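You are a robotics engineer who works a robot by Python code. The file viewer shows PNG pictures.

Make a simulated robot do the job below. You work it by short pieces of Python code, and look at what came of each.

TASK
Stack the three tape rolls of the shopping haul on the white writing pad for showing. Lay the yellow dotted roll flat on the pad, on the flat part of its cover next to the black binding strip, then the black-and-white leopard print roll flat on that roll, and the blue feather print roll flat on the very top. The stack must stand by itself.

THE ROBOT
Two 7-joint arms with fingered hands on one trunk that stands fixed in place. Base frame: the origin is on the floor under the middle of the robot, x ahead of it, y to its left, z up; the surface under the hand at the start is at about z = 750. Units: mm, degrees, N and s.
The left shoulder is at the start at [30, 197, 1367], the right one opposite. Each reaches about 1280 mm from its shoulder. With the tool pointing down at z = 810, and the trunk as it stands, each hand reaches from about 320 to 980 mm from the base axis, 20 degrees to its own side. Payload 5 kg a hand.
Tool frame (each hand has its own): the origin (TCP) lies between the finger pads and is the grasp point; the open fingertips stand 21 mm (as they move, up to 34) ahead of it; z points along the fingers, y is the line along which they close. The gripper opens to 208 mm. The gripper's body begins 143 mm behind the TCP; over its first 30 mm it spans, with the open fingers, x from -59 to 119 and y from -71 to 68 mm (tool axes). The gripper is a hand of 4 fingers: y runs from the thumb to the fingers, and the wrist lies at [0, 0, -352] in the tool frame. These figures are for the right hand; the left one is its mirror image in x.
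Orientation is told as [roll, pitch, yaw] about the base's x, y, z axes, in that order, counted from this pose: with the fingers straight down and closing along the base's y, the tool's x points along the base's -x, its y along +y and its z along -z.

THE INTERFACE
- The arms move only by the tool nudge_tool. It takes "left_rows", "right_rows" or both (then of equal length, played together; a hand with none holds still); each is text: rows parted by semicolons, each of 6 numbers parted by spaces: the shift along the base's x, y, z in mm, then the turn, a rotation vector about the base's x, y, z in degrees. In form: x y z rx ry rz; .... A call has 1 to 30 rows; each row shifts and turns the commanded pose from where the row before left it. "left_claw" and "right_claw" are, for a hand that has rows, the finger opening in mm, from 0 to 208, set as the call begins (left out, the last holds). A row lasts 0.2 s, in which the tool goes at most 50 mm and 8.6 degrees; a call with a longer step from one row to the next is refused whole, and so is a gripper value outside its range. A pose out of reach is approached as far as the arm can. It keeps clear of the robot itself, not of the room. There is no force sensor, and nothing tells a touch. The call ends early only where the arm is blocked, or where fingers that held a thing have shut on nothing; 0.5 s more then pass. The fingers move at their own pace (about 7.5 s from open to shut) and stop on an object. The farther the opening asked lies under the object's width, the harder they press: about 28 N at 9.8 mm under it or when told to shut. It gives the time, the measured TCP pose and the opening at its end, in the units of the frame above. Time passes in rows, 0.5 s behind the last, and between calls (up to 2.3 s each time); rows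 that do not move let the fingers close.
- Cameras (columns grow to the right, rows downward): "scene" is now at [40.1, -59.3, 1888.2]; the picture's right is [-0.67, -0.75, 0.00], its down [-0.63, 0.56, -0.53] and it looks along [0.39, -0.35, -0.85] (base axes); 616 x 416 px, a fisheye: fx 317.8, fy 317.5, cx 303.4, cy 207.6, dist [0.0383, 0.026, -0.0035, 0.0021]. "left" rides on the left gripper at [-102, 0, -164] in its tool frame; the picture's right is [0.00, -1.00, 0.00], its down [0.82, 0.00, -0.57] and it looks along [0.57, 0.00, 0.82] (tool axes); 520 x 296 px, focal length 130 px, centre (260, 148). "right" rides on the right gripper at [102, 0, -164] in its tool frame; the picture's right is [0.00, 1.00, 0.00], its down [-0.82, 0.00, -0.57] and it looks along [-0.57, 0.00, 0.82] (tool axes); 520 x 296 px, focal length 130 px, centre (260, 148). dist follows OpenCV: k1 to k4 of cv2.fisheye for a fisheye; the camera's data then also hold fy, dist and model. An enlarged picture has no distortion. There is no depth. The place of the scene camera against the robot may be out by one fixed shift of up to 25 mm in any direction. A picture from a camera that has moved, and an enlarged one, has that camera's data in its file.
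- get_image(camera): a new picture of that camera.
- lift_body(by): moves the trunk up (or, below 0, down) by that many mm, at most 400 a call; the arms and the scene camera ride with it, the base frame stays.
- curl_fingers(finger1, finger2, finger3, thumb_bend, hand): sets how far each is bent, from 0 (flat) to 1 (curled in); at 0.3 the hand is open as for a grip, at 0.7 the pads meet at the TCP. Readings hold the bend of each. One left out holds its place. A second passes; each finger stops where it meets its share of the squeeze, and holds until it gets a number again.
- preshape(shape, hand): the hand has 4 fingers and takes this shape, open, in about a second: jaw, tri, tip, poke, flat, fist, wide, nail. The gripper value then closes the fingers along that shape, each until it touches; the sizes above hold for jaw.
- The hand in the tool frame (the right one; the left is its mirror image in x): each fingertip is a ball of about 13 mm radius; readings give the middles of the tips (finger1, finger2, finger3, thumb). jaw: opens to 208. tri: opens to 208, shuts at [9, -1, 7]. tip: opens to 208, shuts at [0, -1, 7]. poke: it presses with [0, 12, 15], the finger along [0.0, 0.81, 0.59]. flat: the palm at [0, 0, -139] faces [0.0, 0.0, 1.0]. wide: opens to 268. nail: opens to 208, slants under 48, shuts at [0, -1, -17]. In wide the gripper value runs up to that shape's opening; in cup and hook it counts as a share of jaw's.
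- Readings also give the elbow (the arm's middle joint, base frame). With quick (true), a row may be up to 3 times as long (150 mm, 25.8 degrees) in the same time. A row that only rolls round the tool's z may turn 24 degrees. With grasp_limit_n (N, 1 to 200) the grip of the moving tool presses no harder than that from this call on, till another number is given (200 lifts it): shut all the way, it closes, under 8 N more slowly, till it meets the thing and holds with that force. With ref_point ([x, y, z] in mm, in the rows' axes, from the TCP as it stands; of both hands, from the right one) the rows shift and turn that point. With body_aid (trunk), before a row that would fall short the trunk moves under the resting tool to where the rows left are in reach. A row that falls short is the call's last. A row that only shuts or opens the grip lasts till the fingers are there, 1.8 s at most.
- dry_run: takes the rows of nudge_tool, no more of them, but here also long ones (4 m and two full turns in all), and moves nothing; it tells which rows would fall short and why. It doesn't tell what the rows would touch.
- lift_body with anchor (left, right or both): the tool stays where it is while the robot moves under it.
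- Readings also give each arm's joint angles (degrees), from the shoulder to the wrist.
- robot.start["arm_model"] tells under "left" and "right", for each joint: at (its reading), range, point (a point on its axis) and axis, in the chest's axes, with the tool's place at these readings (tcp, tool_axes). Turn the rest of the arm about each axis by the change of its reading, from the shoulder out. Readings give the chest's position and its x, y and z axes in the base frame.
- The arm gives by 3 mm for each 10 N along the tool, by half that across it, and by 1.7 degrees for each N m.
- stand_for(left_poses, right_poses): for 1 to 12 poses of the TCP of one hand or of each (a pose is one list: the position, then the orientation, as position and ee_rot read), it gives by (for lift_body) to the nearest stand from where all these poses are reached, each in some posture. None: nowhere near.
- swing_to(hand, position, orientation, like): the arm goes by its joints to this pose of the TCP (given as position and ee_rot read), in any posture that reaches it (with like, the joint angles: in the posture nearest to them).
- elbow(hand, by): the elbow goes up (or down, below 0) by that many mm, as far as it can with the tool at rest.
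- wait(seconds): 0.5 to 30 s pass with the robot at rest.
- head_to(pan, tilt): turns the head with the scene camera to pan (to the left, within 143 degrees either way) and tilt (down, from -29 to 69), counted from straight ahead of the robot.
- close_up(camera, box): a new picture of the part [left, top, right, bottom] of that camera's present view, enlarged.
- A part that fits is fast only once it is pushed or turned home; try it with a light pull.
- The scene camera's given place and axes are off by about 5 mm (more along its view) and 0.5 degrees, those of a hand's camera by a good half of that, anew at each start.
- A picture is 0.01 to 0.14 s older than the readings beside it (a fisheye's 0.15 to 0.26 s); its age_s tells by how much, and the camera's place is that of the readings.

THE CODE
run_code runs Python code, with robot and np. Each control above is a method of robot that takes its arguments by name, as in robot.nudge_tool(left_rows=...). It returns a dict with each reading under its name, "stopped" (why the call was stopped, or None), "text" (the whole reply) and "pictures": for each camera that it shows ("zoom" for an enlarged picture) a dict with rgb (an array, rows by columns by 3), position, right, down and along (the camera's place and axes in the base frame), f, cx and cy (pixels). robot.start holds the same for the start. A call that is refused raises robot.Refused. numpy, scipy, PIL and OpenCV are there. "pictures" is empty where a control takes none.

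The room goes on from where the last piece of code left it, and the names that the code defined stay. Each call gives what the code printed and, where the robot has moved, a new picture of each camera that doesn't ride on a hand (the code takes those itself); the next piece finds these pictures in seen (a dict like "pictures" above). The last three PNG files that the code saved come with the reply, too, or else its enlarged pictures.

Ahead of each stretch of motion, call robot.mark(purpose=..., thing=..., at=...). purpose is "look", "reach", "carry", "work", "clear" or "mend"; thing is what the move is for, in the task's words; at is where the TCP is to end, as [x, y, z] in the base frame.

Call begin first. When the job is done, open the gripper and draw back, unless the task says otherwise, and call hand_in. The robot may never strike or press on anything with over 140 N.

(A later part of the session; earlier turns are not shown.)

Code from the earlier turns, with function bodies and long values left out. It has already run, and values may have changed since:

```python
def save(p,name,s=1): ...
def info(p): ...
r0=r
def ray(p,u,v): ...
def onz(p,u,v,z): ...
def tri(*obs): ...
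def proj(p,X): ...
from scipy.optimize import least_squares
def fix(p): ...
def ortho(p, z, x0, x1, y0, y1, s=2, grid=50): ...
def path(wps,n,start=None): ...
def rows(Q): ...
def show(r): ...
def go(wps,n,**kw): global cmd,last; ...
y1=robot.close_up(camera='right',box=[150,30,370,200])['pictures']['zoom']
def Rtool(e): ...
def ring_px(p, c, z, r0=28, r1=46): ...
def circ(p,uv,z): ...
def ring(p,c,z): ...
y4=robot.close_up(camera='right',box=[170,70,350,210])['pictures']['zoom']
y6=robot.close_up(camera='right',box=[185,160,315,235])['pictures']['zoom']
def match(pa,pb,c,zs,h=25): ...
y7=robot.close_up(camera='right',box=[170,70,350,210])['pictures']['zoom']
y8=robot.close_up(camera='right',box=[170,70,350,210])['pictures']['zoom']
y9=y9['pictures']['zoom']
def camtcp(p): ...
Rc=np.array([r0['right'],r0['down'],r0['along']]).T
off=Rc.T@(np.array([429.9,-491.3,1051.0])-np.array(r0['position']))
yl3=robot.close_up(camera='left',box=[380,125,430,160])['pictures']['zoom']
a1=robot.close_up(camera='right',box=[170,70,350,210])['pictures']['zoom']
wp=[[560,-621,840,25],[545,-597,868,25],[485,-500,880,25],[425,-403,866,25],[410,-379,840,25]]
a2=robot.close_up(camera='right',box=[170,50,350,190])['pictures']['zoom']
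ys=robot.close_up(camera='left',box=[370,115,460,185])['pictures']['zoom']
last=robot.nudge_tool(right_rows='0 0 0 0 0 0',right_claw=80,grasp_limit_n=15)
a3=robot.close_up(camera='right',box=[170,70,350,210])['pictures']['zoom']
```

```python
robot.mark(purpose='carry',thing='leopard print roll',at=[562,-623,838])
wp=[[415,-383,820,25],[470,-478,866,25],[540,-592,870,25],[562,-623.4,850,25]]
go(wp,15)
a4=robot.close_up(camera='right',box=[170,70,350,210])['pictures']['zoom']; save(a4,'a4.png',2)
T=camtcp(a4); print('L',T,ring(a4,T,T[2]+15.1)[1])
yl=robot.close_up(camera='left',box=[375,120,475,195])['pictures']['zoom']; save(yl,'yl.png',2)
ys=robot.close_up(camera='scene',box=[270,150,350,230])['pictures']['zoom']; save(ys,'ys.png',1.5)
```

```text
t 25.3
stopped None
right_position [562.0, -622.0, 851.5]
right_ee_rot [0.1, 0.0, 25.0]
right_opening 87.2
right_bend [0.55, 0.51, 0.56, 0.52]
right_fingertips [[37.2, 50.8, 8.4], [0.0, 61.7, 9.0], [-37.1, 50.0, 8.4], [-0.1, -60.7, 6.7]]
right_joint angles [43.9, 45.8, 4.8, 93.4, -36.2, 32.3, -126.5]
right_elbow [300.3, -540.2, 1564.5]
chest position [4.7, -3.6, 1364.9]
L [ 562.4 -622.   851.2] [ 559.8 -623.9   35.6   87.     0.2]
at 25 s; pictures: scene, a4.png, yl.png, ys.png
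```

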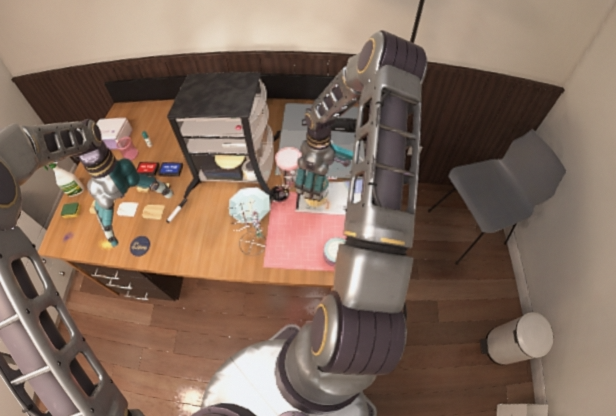

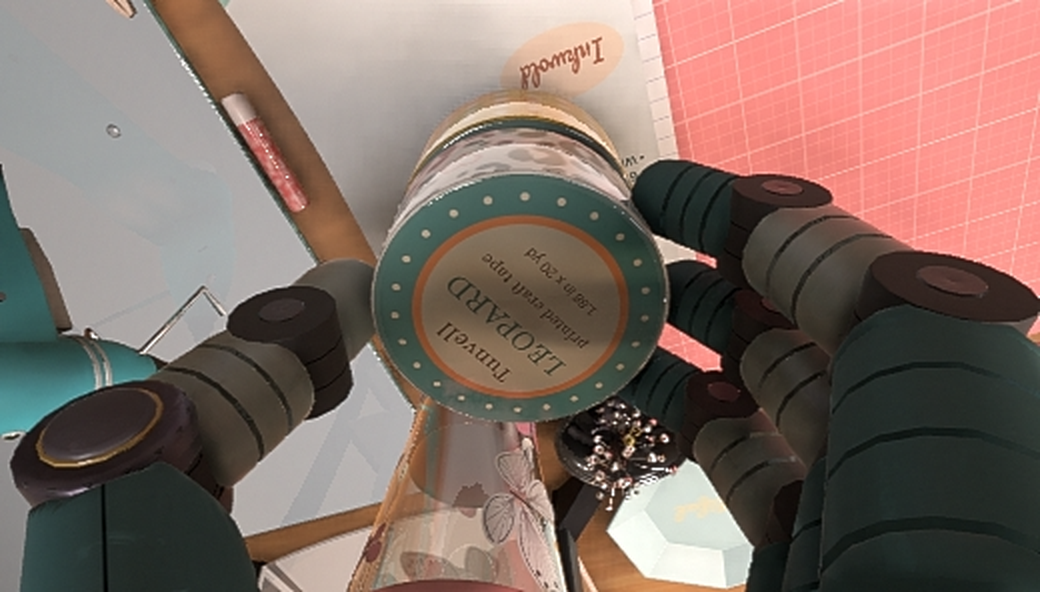

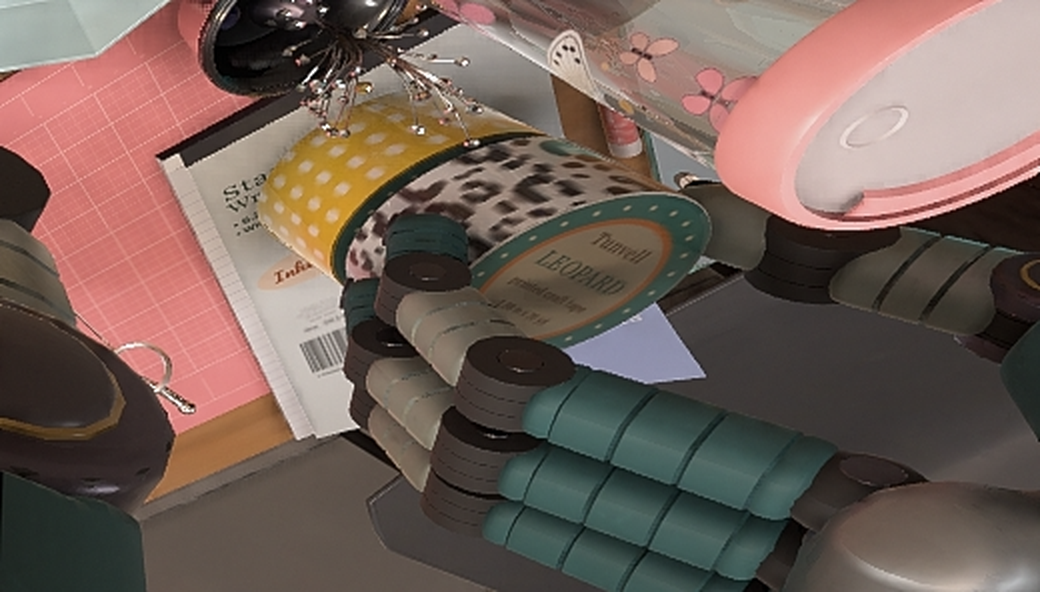

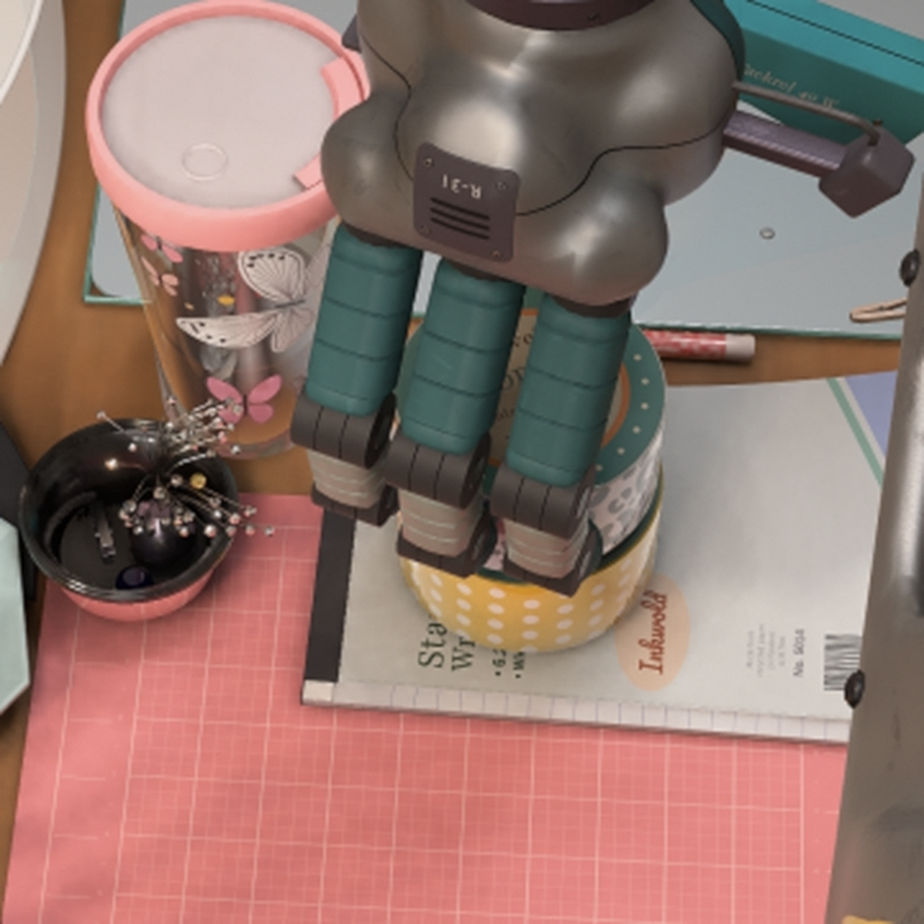

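```python
def pose3(p,c,z,R=37.3):
    uv,q=ring(p,c,z); rs=[ray(p,u,v) for u,v in uv]; o=rs[0][0]; D=np.array([d for _,d in rs])
    def f(x):
        n=np.array([x[3],x[4],1.]); t=((x[:3]-o)@n)/(D@n); return np.linalg.norm(o+D*t[:,None]-x[:3],axis=1)-R
    s=least_squares(f,[q[0],q[1],z,0,0],loss='cauchy',f_scale=.3,x_scale=[1,1,1,.01,.01])
    return np.r_[s.x[:3],np.degrees(s.x[3:])]
a5=robot.close_up(camera='right',box=[170,70,350,210])['pictures']['zoom']; save(a5,'a5.png',2)
for n,p in dict(y4=y4,y7=y7,y8=y8,a1=a1,a3=a3,a4=a4,a5=a5).items():
    T=camtcp(p); q=pose3(p,T,T[2]+14); print(n,T,q,q[:3]-T)
```

```text
y4 [ 445.8 -511.7  782.1] [ 444.9 -514.7  797.4    0.2    0.4] [-0.9 -3.  15.3]
y7 [ 558.  -619.5  801.2] [ 560.6 -621.1  816.6   -0.3    0.7] [ 2.6 -1.6 15.4]
y8 [ 558.5 -620.5  789.1] [ 561.  -622.1  804.6   -0.2    0.4] [ 2.5 -1.6 15.5]
a1 [ 559.2 -620.7  788. ] [ 561.8 -622.2  804.8    0.1    0.3] [ 2.6 -1.5 16.8]
a3 [ 412.9 -376.   782.9] [ 413.9 -376.2  798.2   -0.5    0.3] [ 1.  -0.2 15.3]
a4 [ 562.4 -622.   851.2] [ 564.3 -621.6  858.5   -1.     0.8] [1.9 0.5 7.3]
a5 [ 562.4 -622.   851.2] [ 564.3 -621.6  858.5   -1.1    0.9] [1.9 0.4 7.3]
at 25 s; pictures: a5.png
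```

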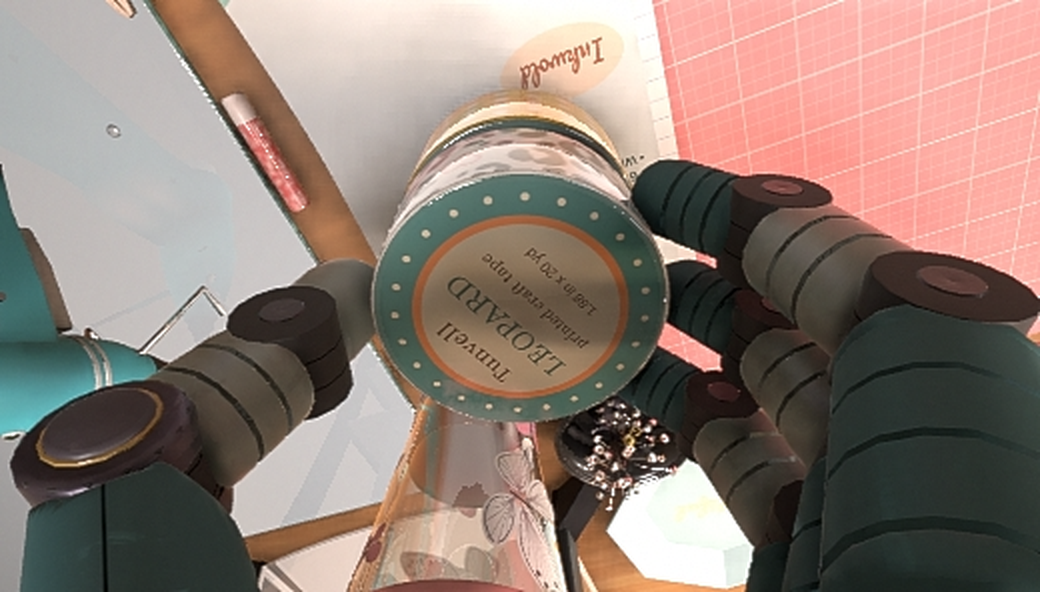

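```python
robot.mark(purpose='carry',thing='leopard print roll',at=[560,-624,844])
go([[560,-624,843,25]],3)
a6=robot.close_up(camera='right',box=[170,70,350,210])['pictures']['zoom']; save(a6,'a6.png',2)
T=camtcp(a6); print('L',T,pose3(a6,T,853))
yl=robot.close_up(camera='left',box=[375,120,475,195])['pictures']['zoom']; save(yl,'yl.png',2)
```

```text
t 26.3
stopped None
right_position [559.6, -622.3, 844.2]
right_ee_rot [0.1, 0.1, 25.0]
right_opening 87.2
right_bend [0.55, 0.51, 0.56, 0.52]
right_fingertips [[37.2, 50.8, 8.4], [0.0, 61.7, 9.0], [-37.1, 50.0, 8.4], [-0.1, -60.7, 6.7]]
right_joint angles [44.0, 46.4, 4.6, 93.3, -36.4, 31.8, -126.4]
right_elbow [301.8, -544.2, 1559.3]
chest position [4.7, -3.5, 1364.9]
L [ 561.9 -622.5  843.9] [ 563.9 -622.1  851.4   -0.6    0.8]
at 26 s; pictures: scene, a6.png, yl.png
```

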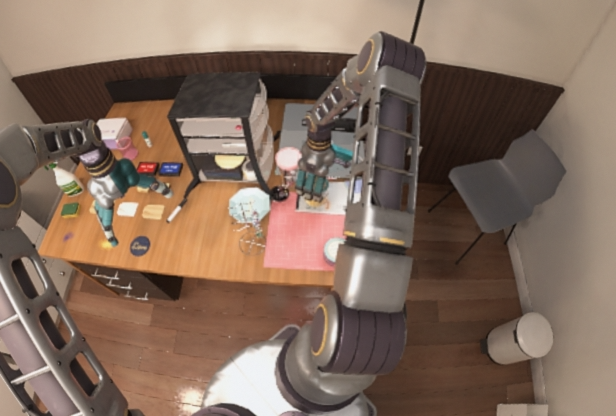

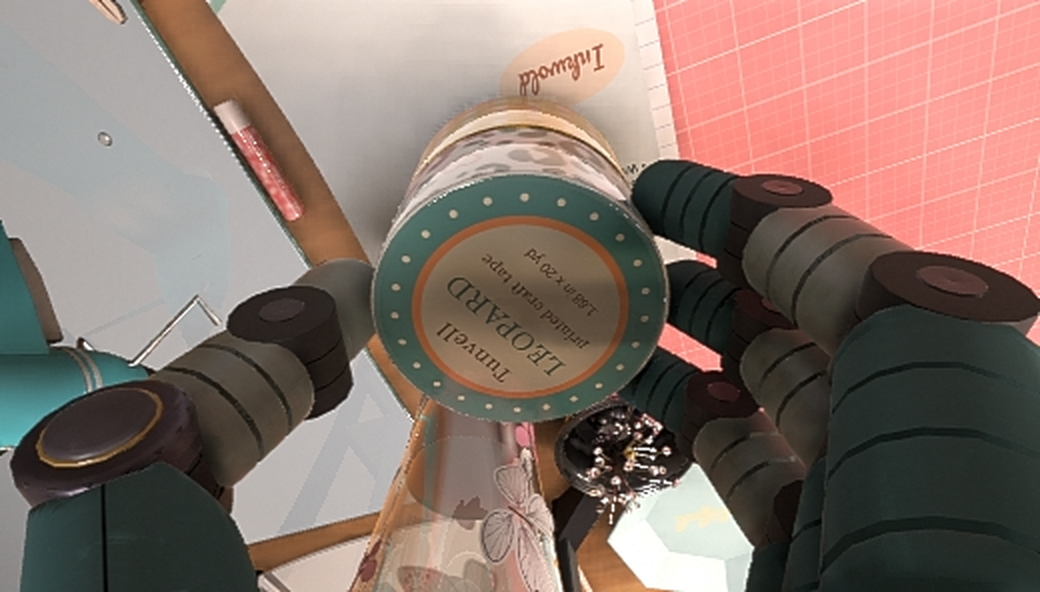

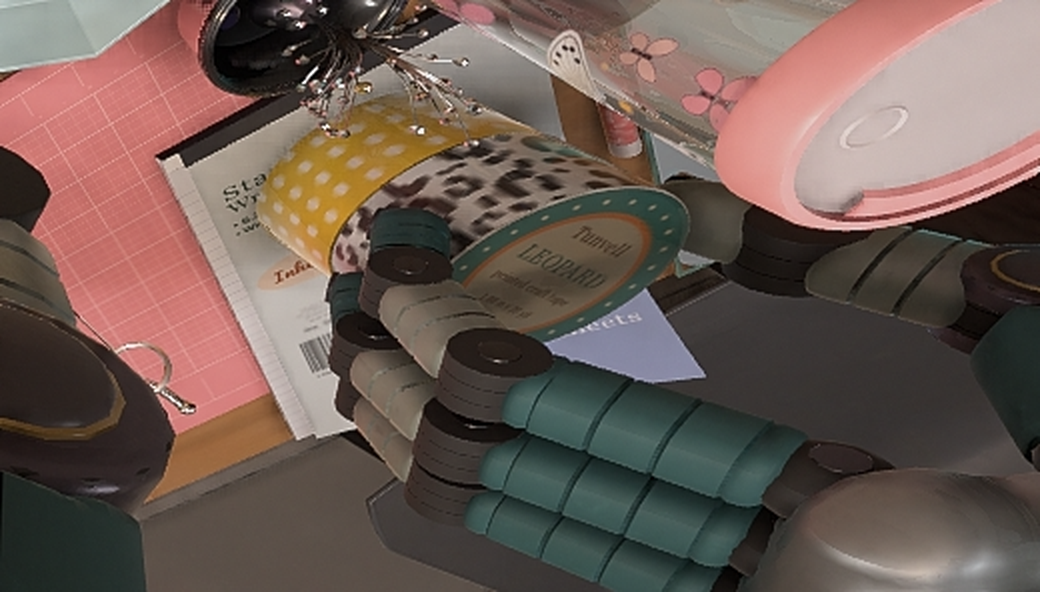

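```python
robot.mark(purpose='clear',thing='leopard print roll',at=[560,-623,890])
last=robot.nudge_tool(right_rows='0 0 0 0 0 0',right_claw=130); show(last)
a7=robot.close_up(camera='right',box=[170,70,350,210])['pictures']['zoom']
T=camtcp(a7); print('L',T,pose3(a7,T,852))
assert last['right_opening']>120
robot.mark(purpose='reach',thing='blue feather print roll',at=[312,-505,782])
wp=[[559,-623,888,25],[532,-610,910,25],[435,-563,908,25],[338,-517,872,25],[312,-505,840,25]]
print(robot.dry_run(right_rows=rows(path(wp,15)))['text'])
go(wp,15)
a8=robot.close_up(camera='right',box=[170,50,350,190])['pictures']['zoom']; save(a8,'a8.png',2)
print('F',camtcp(a8),[ring(a8,(312,-505),z)[1] for z in (796,798,800)],pose3(a8,(312,-505),798,37.9))
yl=robot.close_up(camera='left',box=[375,120,475,195])['pictures']['zoom']; save(yl,'yl.png',2)
```

```text
t 27.9
stopped None
right_position [561.1, -623.8, 842.5]
right_ee_rot [0.0, 0.0, 25.0]
right_opening 130.0
right_bend [0.45, 0.45, 0.45, 0.45]
right_fingertips [[36.5, 77.4, 7.8], [0.2, 78.1, 8.5], [-37.3, 77.3, 8.1], [0.2, -80.5, 6.6]]
right_joint angles [44.0, 46.5, 4.5, 93.4, -36.6, 31.6, -126.2]
right_elbow [301.7, -540.4, 1558.3]
chest position [4.7, -3.5, 1364.9]
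L [ 560.7 -623.5  841.8] [ 563.2 -623.3  850.1    0.1    0.2]
every row is in reach
right fingertips at the last pose, as now bent (base frame): [[245.0, -449.0, 834.0], [278.0, -434.0, 834.0], [312.0, -419.0, 835.0], [345.0, -577.0, 836.0]]
t 31.3
stopped None
right_position [311.1, -506.2, 843.2]
right_ee_rot [0.0, -0.2, 25.0]
right_opening 130.0
right_bend [0.45, 0.45, 0.45, 0.45]
right_fingertips [[36.5, 77.4, 7.8], [0.2, 78.1, 8.5], [-37.3, 77.3, 8.1], [0.2, -80.5, 6.6]]
right_joint angles [24.9, 38.8, -30.1, 133.4, -53.8, -6.2, -107.5]
right_elbow [317.5, -462.7, 1641.5]
chest position [6.0, -3.3, 1365.0]
F [ 310.7 -505.   842.8] [array([ 316. , -502. ,   38.4,   90. ,    0. ]), array([ 315.1, -502.5,   38.1,   90. ,    0.1]), array([ 314.2, -502.9,   37.7,   90. ,    0.1])] [ 314.6 -502.6  799.    -0.2    0.2]
at 31 s; pictures: scene, a8.png, yl.png
```

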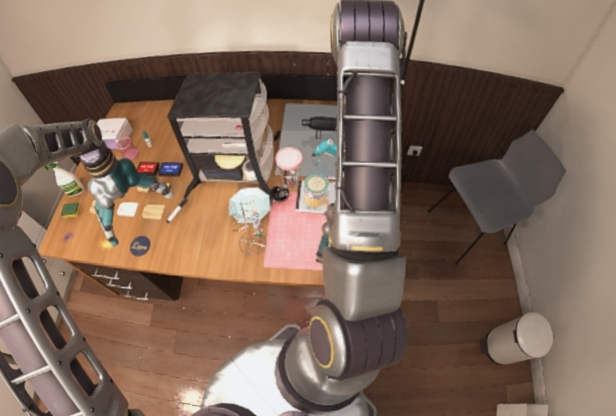

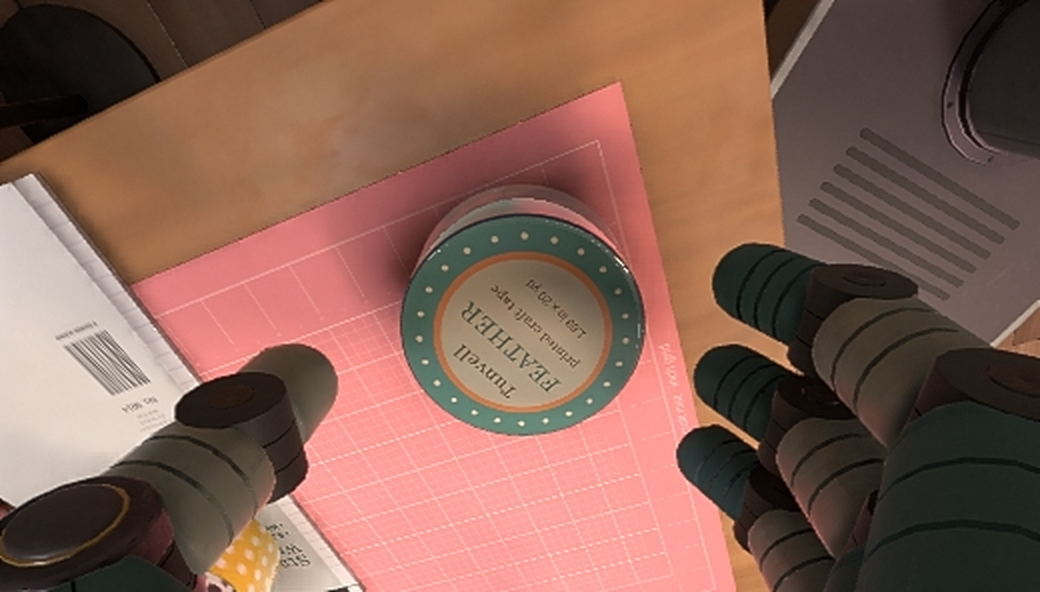

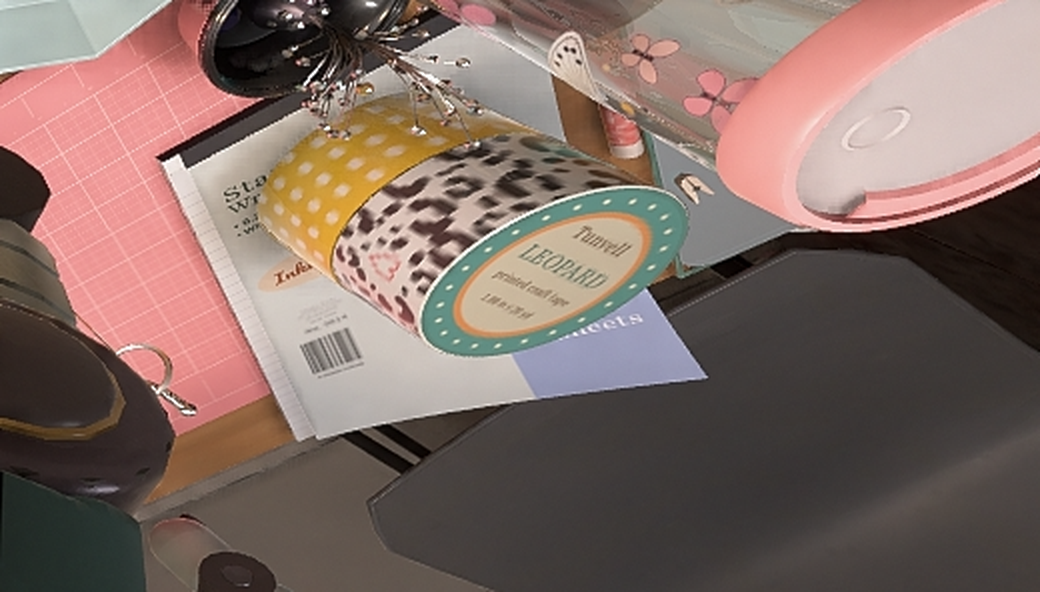

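```python
robot.mark(purpose='reach',thing='blue feather print roll',at=[313,-502,782])
go([[313.5,-502.5,781.5,25]],5)
last=robot.nudge_tool(right_rows='0 0 0 0 0 0',right_claw=70,grasp_limit_n=24); show(last)
b1=robot.close_up(camera='right',box=[170,70,350,210])['pictures']['zoom']; save(b1,'b1.png',2)
T=camtcp(b1); q=pose3(b1,T,798,38.0); print('F',T,q,q[:3]-T)
ys=robot.close_up(camera='scene',box=[270,150,350,230])['pictures']['zoom']; save(ys,'ys.png',1.5)
```

```text
t 32.8
stopped None
right_position [311.8, -500.3, 783.5]
right_ee_rot [0.0, 0.0, 25.0]
right_opening 130.0
right_bend [0.45, 0.45, 0.45, 0.45]
right_fingertips [[36.5, 77.4, 7.8], [0.2, 78.1, 8.5], [-37.3, 77.3, 8.1], [0.2, -80.5, 6.6]]
right_joint angles [23.9, 48.6, -32.1, 130.0, -46.8, -12.6, -111.2]
right_elbow [368.5, -461.7, 1579.7]
chest position [6.1, -3.3, 1364.6]
t 34.3
stopped None
right_position [311.9, -500.6, 782.0]
right_ee_rot [0.1, 0.0, 25.0]
right_opening 89.2
right_bend [0.55, 0.51, 0.56, 0.52]
right_fingertips [[36.7, 51.1, 7.8], [-0.5, 62.5, 8.6], [-36.8, 49.6, 7.8], [-0.2, -62.4, 5.7]]
right_joint angles [24.1, 48.7, -32.0, 129.9, -46.9, -12.5, -111.1]
right_elbow [368.5, -461.7, 1579.7]
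chest position [6.1, -3.3, 1364.6]
F [ 311.4 -500.3  782.1] [ 313.5 -500.6  798.3   -0.4    0.4] [ 2.2 -0.3 16.1]
at 34 s; pictures: scene, b1.png, ys.png
```

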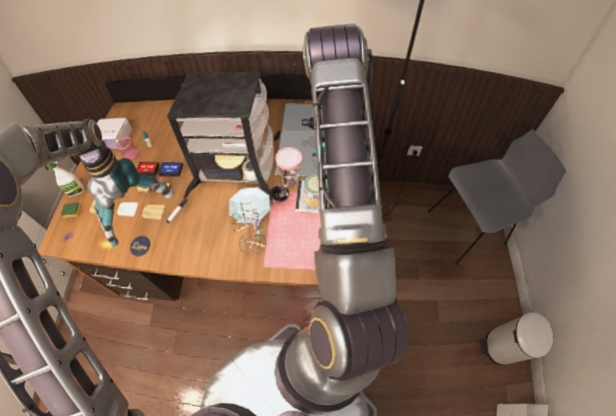

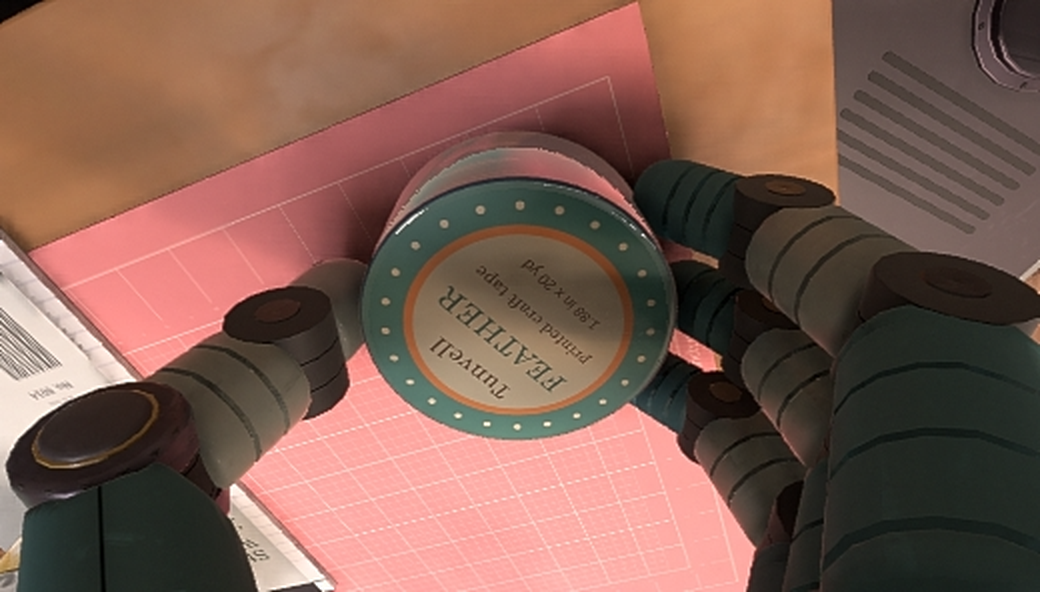

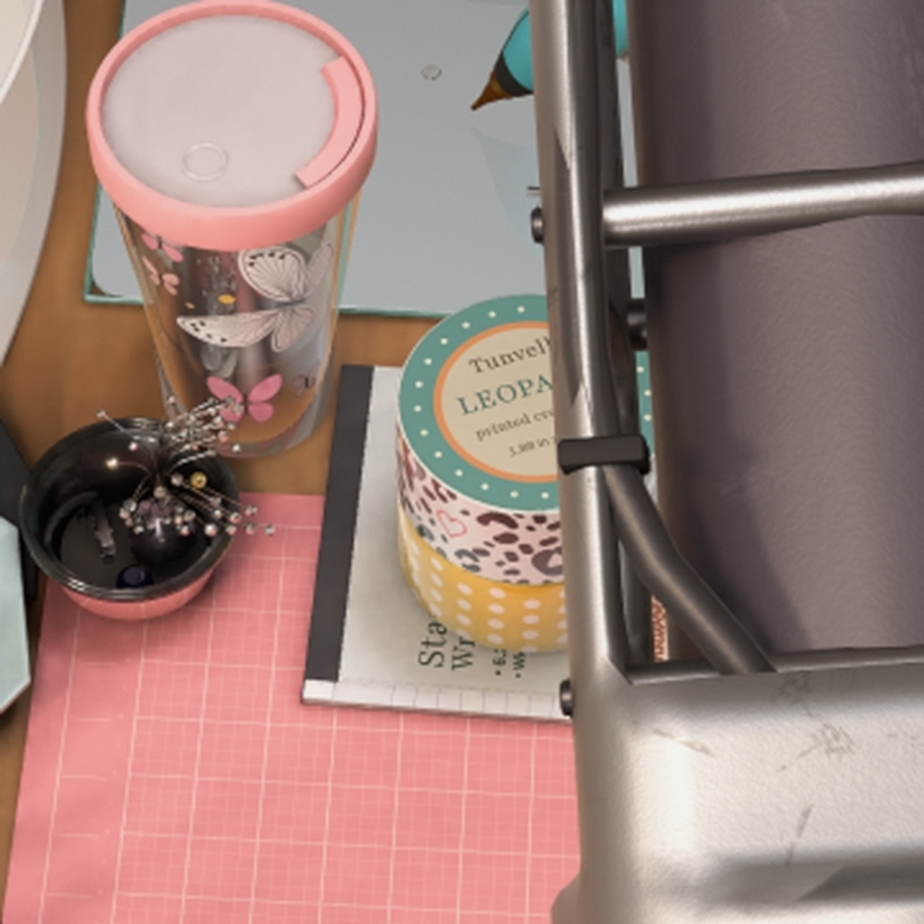

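```python
robot.mark(purpose='carry',thing='blue feather print roll',at=[561,-623,882])
wp=[[318,-505,822,25],[365,-528,885,25],[440,-565,917,25],[530,-609,918,25],[560.5,-623.8,898,25]]
go(wp,17)
b2=robot.close_up(camera='right',box=[170,70,350,210])['pictures']['zoom']; save(b2,'b2.png',2)
T=camtcp(b2); q=pose3(b2,T,T[2]+14,38.0); print('F',T,q,q[:3]-T)
yl=robot.close_up(camera='left',box=[380,120,490,200])['pictures']['zoom']; save(yl,'yl.png',2)
```

```text
t 38.2
stopped None
right_position [559.8, -620.4, 901.6]
right_ee_rot [0.1, 0.1, 25.0]
right_opening 88.9
right_bend [0.55, 0.51, 0.56, 0.52]
right_fingertips [[36.7, 51.1, 7.8], [1.0, 61.6, 9.1], [-36.8, 49.6, 7.8], [-0.2, -62.4, 5.7]]
right_joint angles [44.6, 41.0, 7.3, 95.7, -36.1, 35.6, -126.4]
right_elbow [278.5, -534.3, 1595.0]
chest position [5.3, -2.2, 1364.8]
F [ 560.1 -620.3  900.3] [ 562.3 -620.8  916.5   -0.5    0.7] [ 2.2 -0.5 16.2]
at 38 s; pictures: scene, b2.png, yl.png
```

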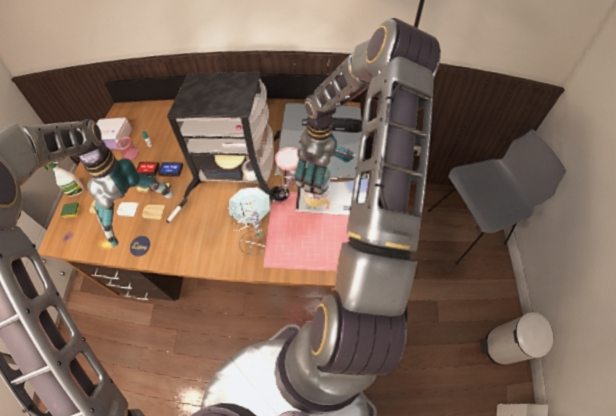

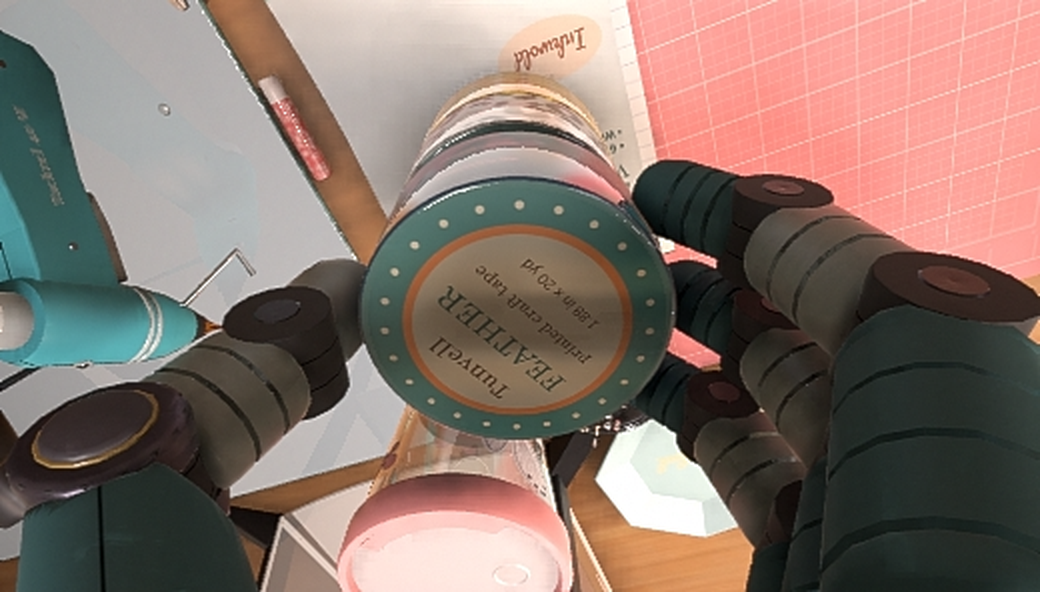

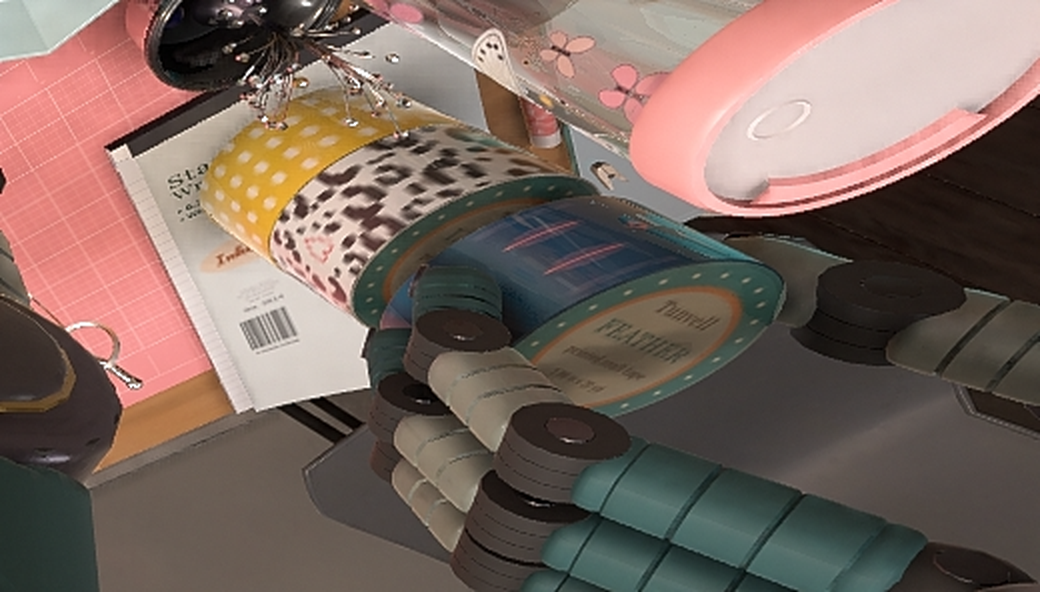

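```python
robot.mark(purpose='carry',thing='blue feather print roll',at=[561,-624,882])
go([[560.7,-624.8,880.5,25]],5)
b3=robot.close_up(camera='right',box=[170,70,350,210])['pictures']['zoom']; save(b3,'b3.png',2)
T=camtcp(b3); q=pose3(b3,T,T[2]+14,38.0); print('F',T,q,q[:3]-T)
yl=robot.close_up(camera='left',box=[380,120,490,200])['pictures']['zoom']; save(yl,'yl.png',2)
```

```text
t 39.6
stopped None
right_position [558.8, -623.2, 882.9]
right_ee_rot [0.1, 0.1, 25.0]
right_opening 88.9
right_bend [0.55, 0.51, 0.56, 0.52]
right_fingertips [[36.7, 51.1, 7.8], [1.0, 61.6, 9.1], [-36.8, 49.6, 7.8], [-0.2, -62.4, 5.7]]
right_joint angles [44.9, 42.7, 6.8, 95.0, -36.6, 34.5, -126.3]
right_elbow [286.4, -540.4, 1584.5]
chest position [5.3, -2.1, 1364.8]
F [ 559.4 -622.8  881.8] [ 561.7 -623.4  898.    -0.1    0.6] [ 2.3 -0.5 16.2]
at 40 s; pictures: scene, b3.png, yl.png
```

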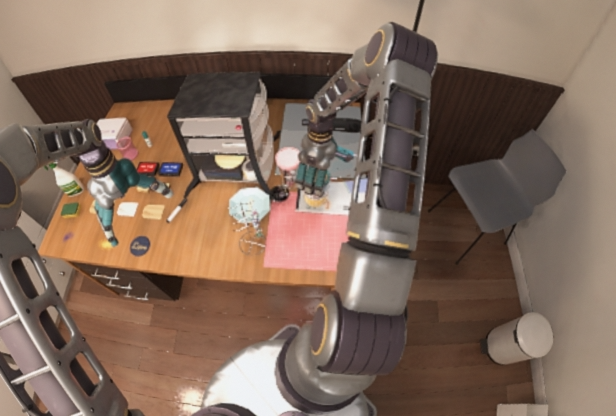

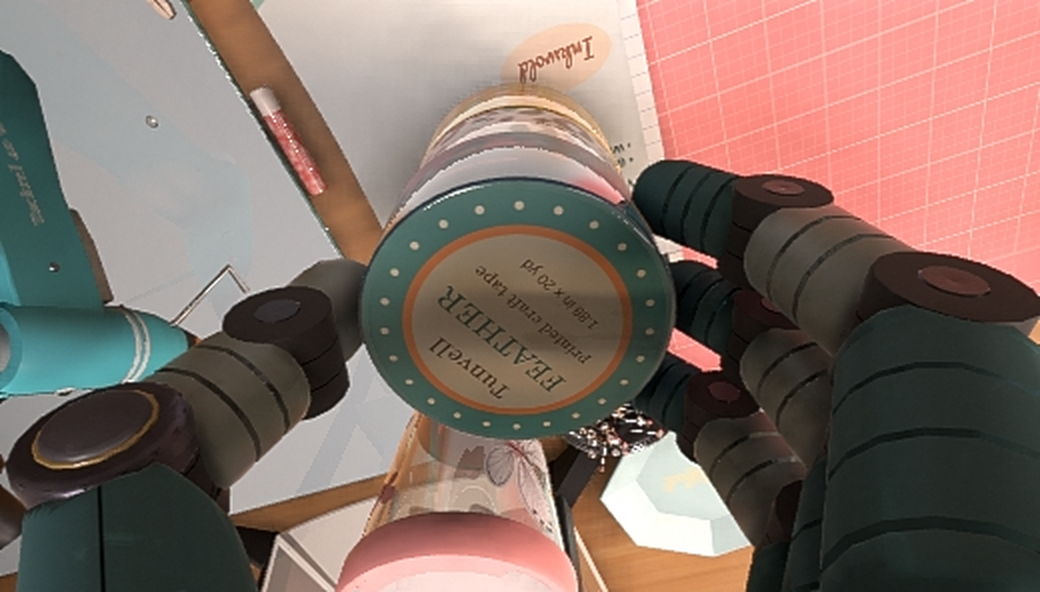

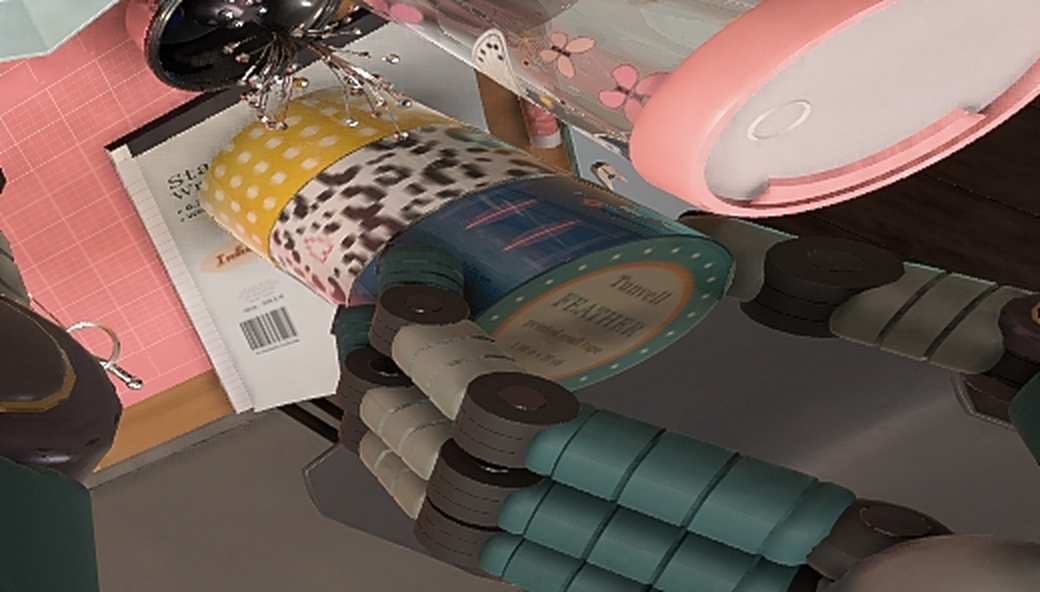

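```python
robot.mark(purpose='clear',thing='blue feather print roll',at=[520,-640,1060])
last=robot.nudge_tool(right_rows='0 0 0 0 0 0',right_claw=132); show(last)
assert last['right_opening']>120
go([[559,-625,945,25],[520,-640,1060,25]],10,right_claw=190)
b4=robot.close_up(camera='right',box=[170,70,350,210])['pictures']['zoom']; save(b4,'b4.png',2)
print('F',pose3(b4,(562,-623),898,38.0))
yl=robot.close_up(camera='left',box=[380,120,490,200])['pictures']['zoom']; save(yl,'yl.png',2)
ys=robot.close_up(camera='scene',box=[225,135,365,275])['pictures']['zoom']; save(ys,'ys.png',1.5)
```

```text
t 40.9
stopped None
right_position [558.9, -623.2, 882.6]
right_ee_rot [0.0, 0.0, 25.0]
right_opening 129.5
right_bend [0.45, 0.44, 0.45, 0.45]
right_fingertips [[36.3, 78.5, 7.9], [0.3, 80.2, 8.0], [-36.5, 78.6, 8.4], [0.0, -81.9, 6.7]]
right_joint angles [44.9, 42.7, 6.8, 95.1, -36.7, 34.3, -126.2]
right_elbow [284.0, -538.1, 1583.3]
chest position [5.3, -2.0, 1364.8]
t 43.3
stopped None
right_position [520.2, -637.3, 1063.0]
right_ee_rot [-0.1, -0.1, 25.0]
right_opening 190.6
right_bend [0.34, 0.33, 0.34, 0.33]
right_fingertips [[37.6, 108.3, 9.3], [-0.2, 107.1, 8.1], [-36.3, 108.0, 8.1], [-0.1, -110.3, 6.4]]
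right_joint angles [48.5, 24.9, 12.3, 100.6, -29.7, 45.7, -133.7]
right_elbow [196.8, -500.6, 1700.6]
chest position [5.3, -2.0, 1365.0]
F [ 562.4 -624.1  898.2   -0.1    0.4]
at 43 s; pictures: scene, b4.png, yl.png, ys.png
```

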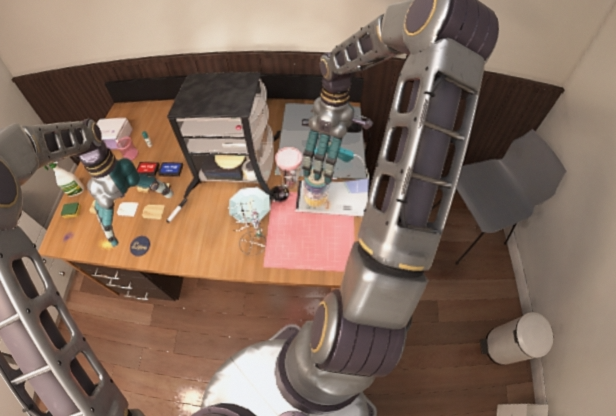

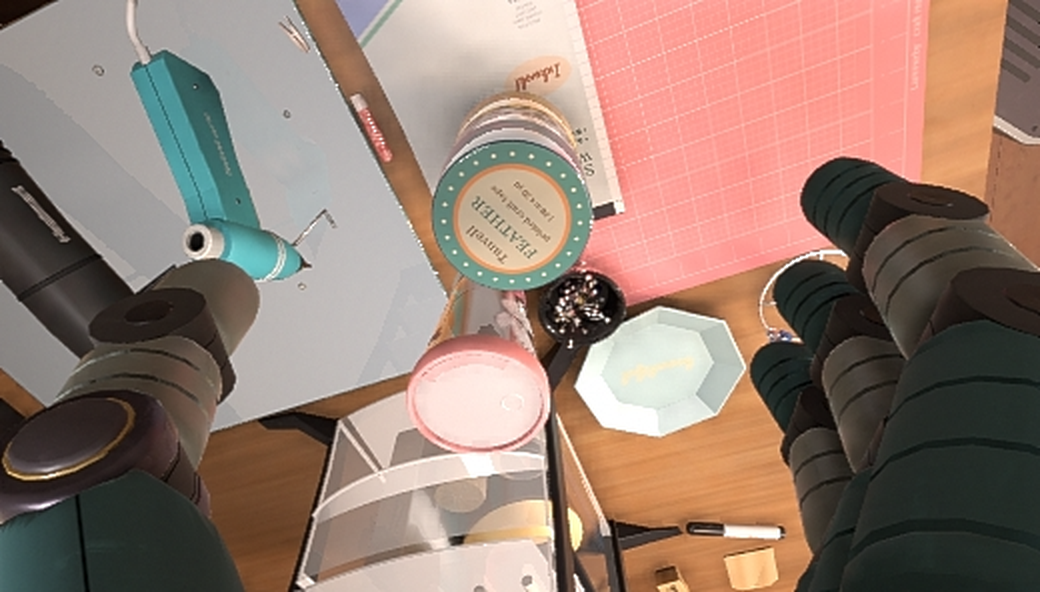

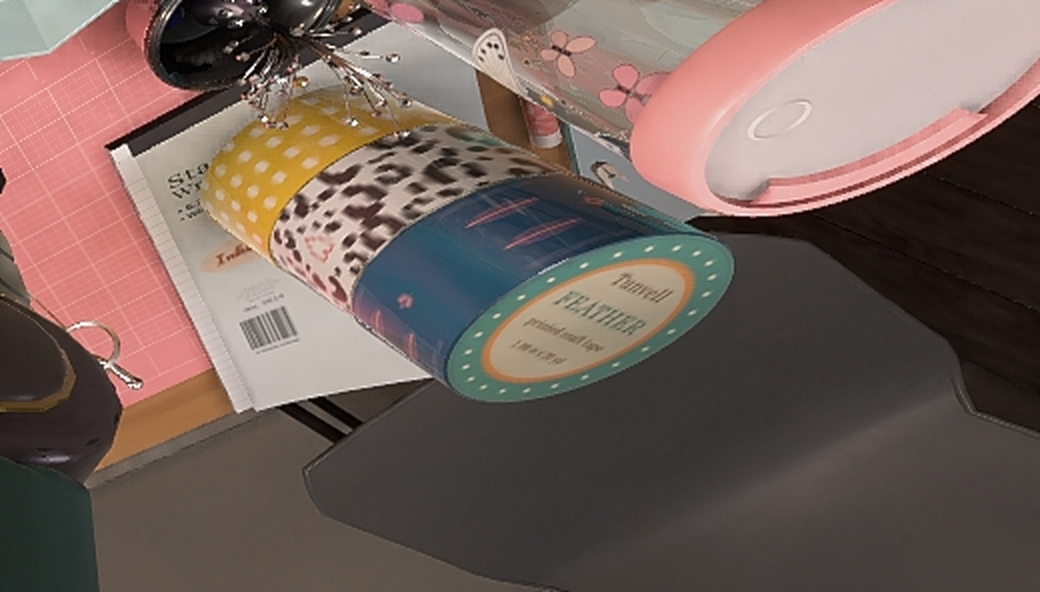

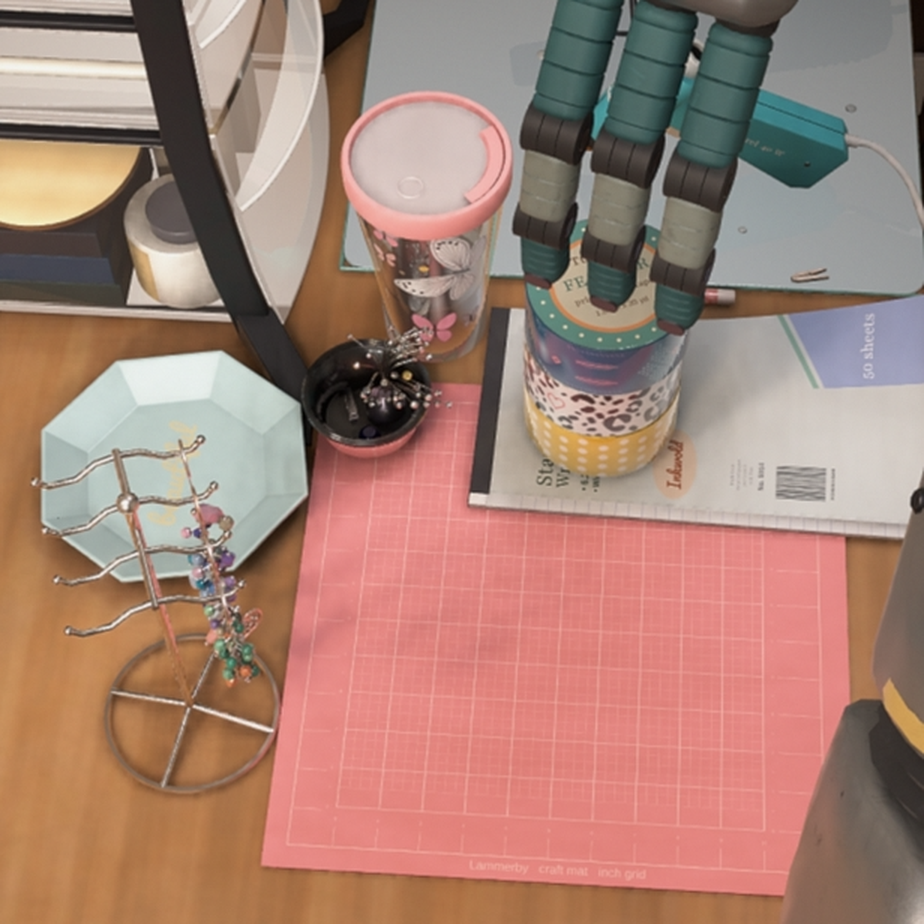

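Request:
hand_in()

```text
Handed in.
```

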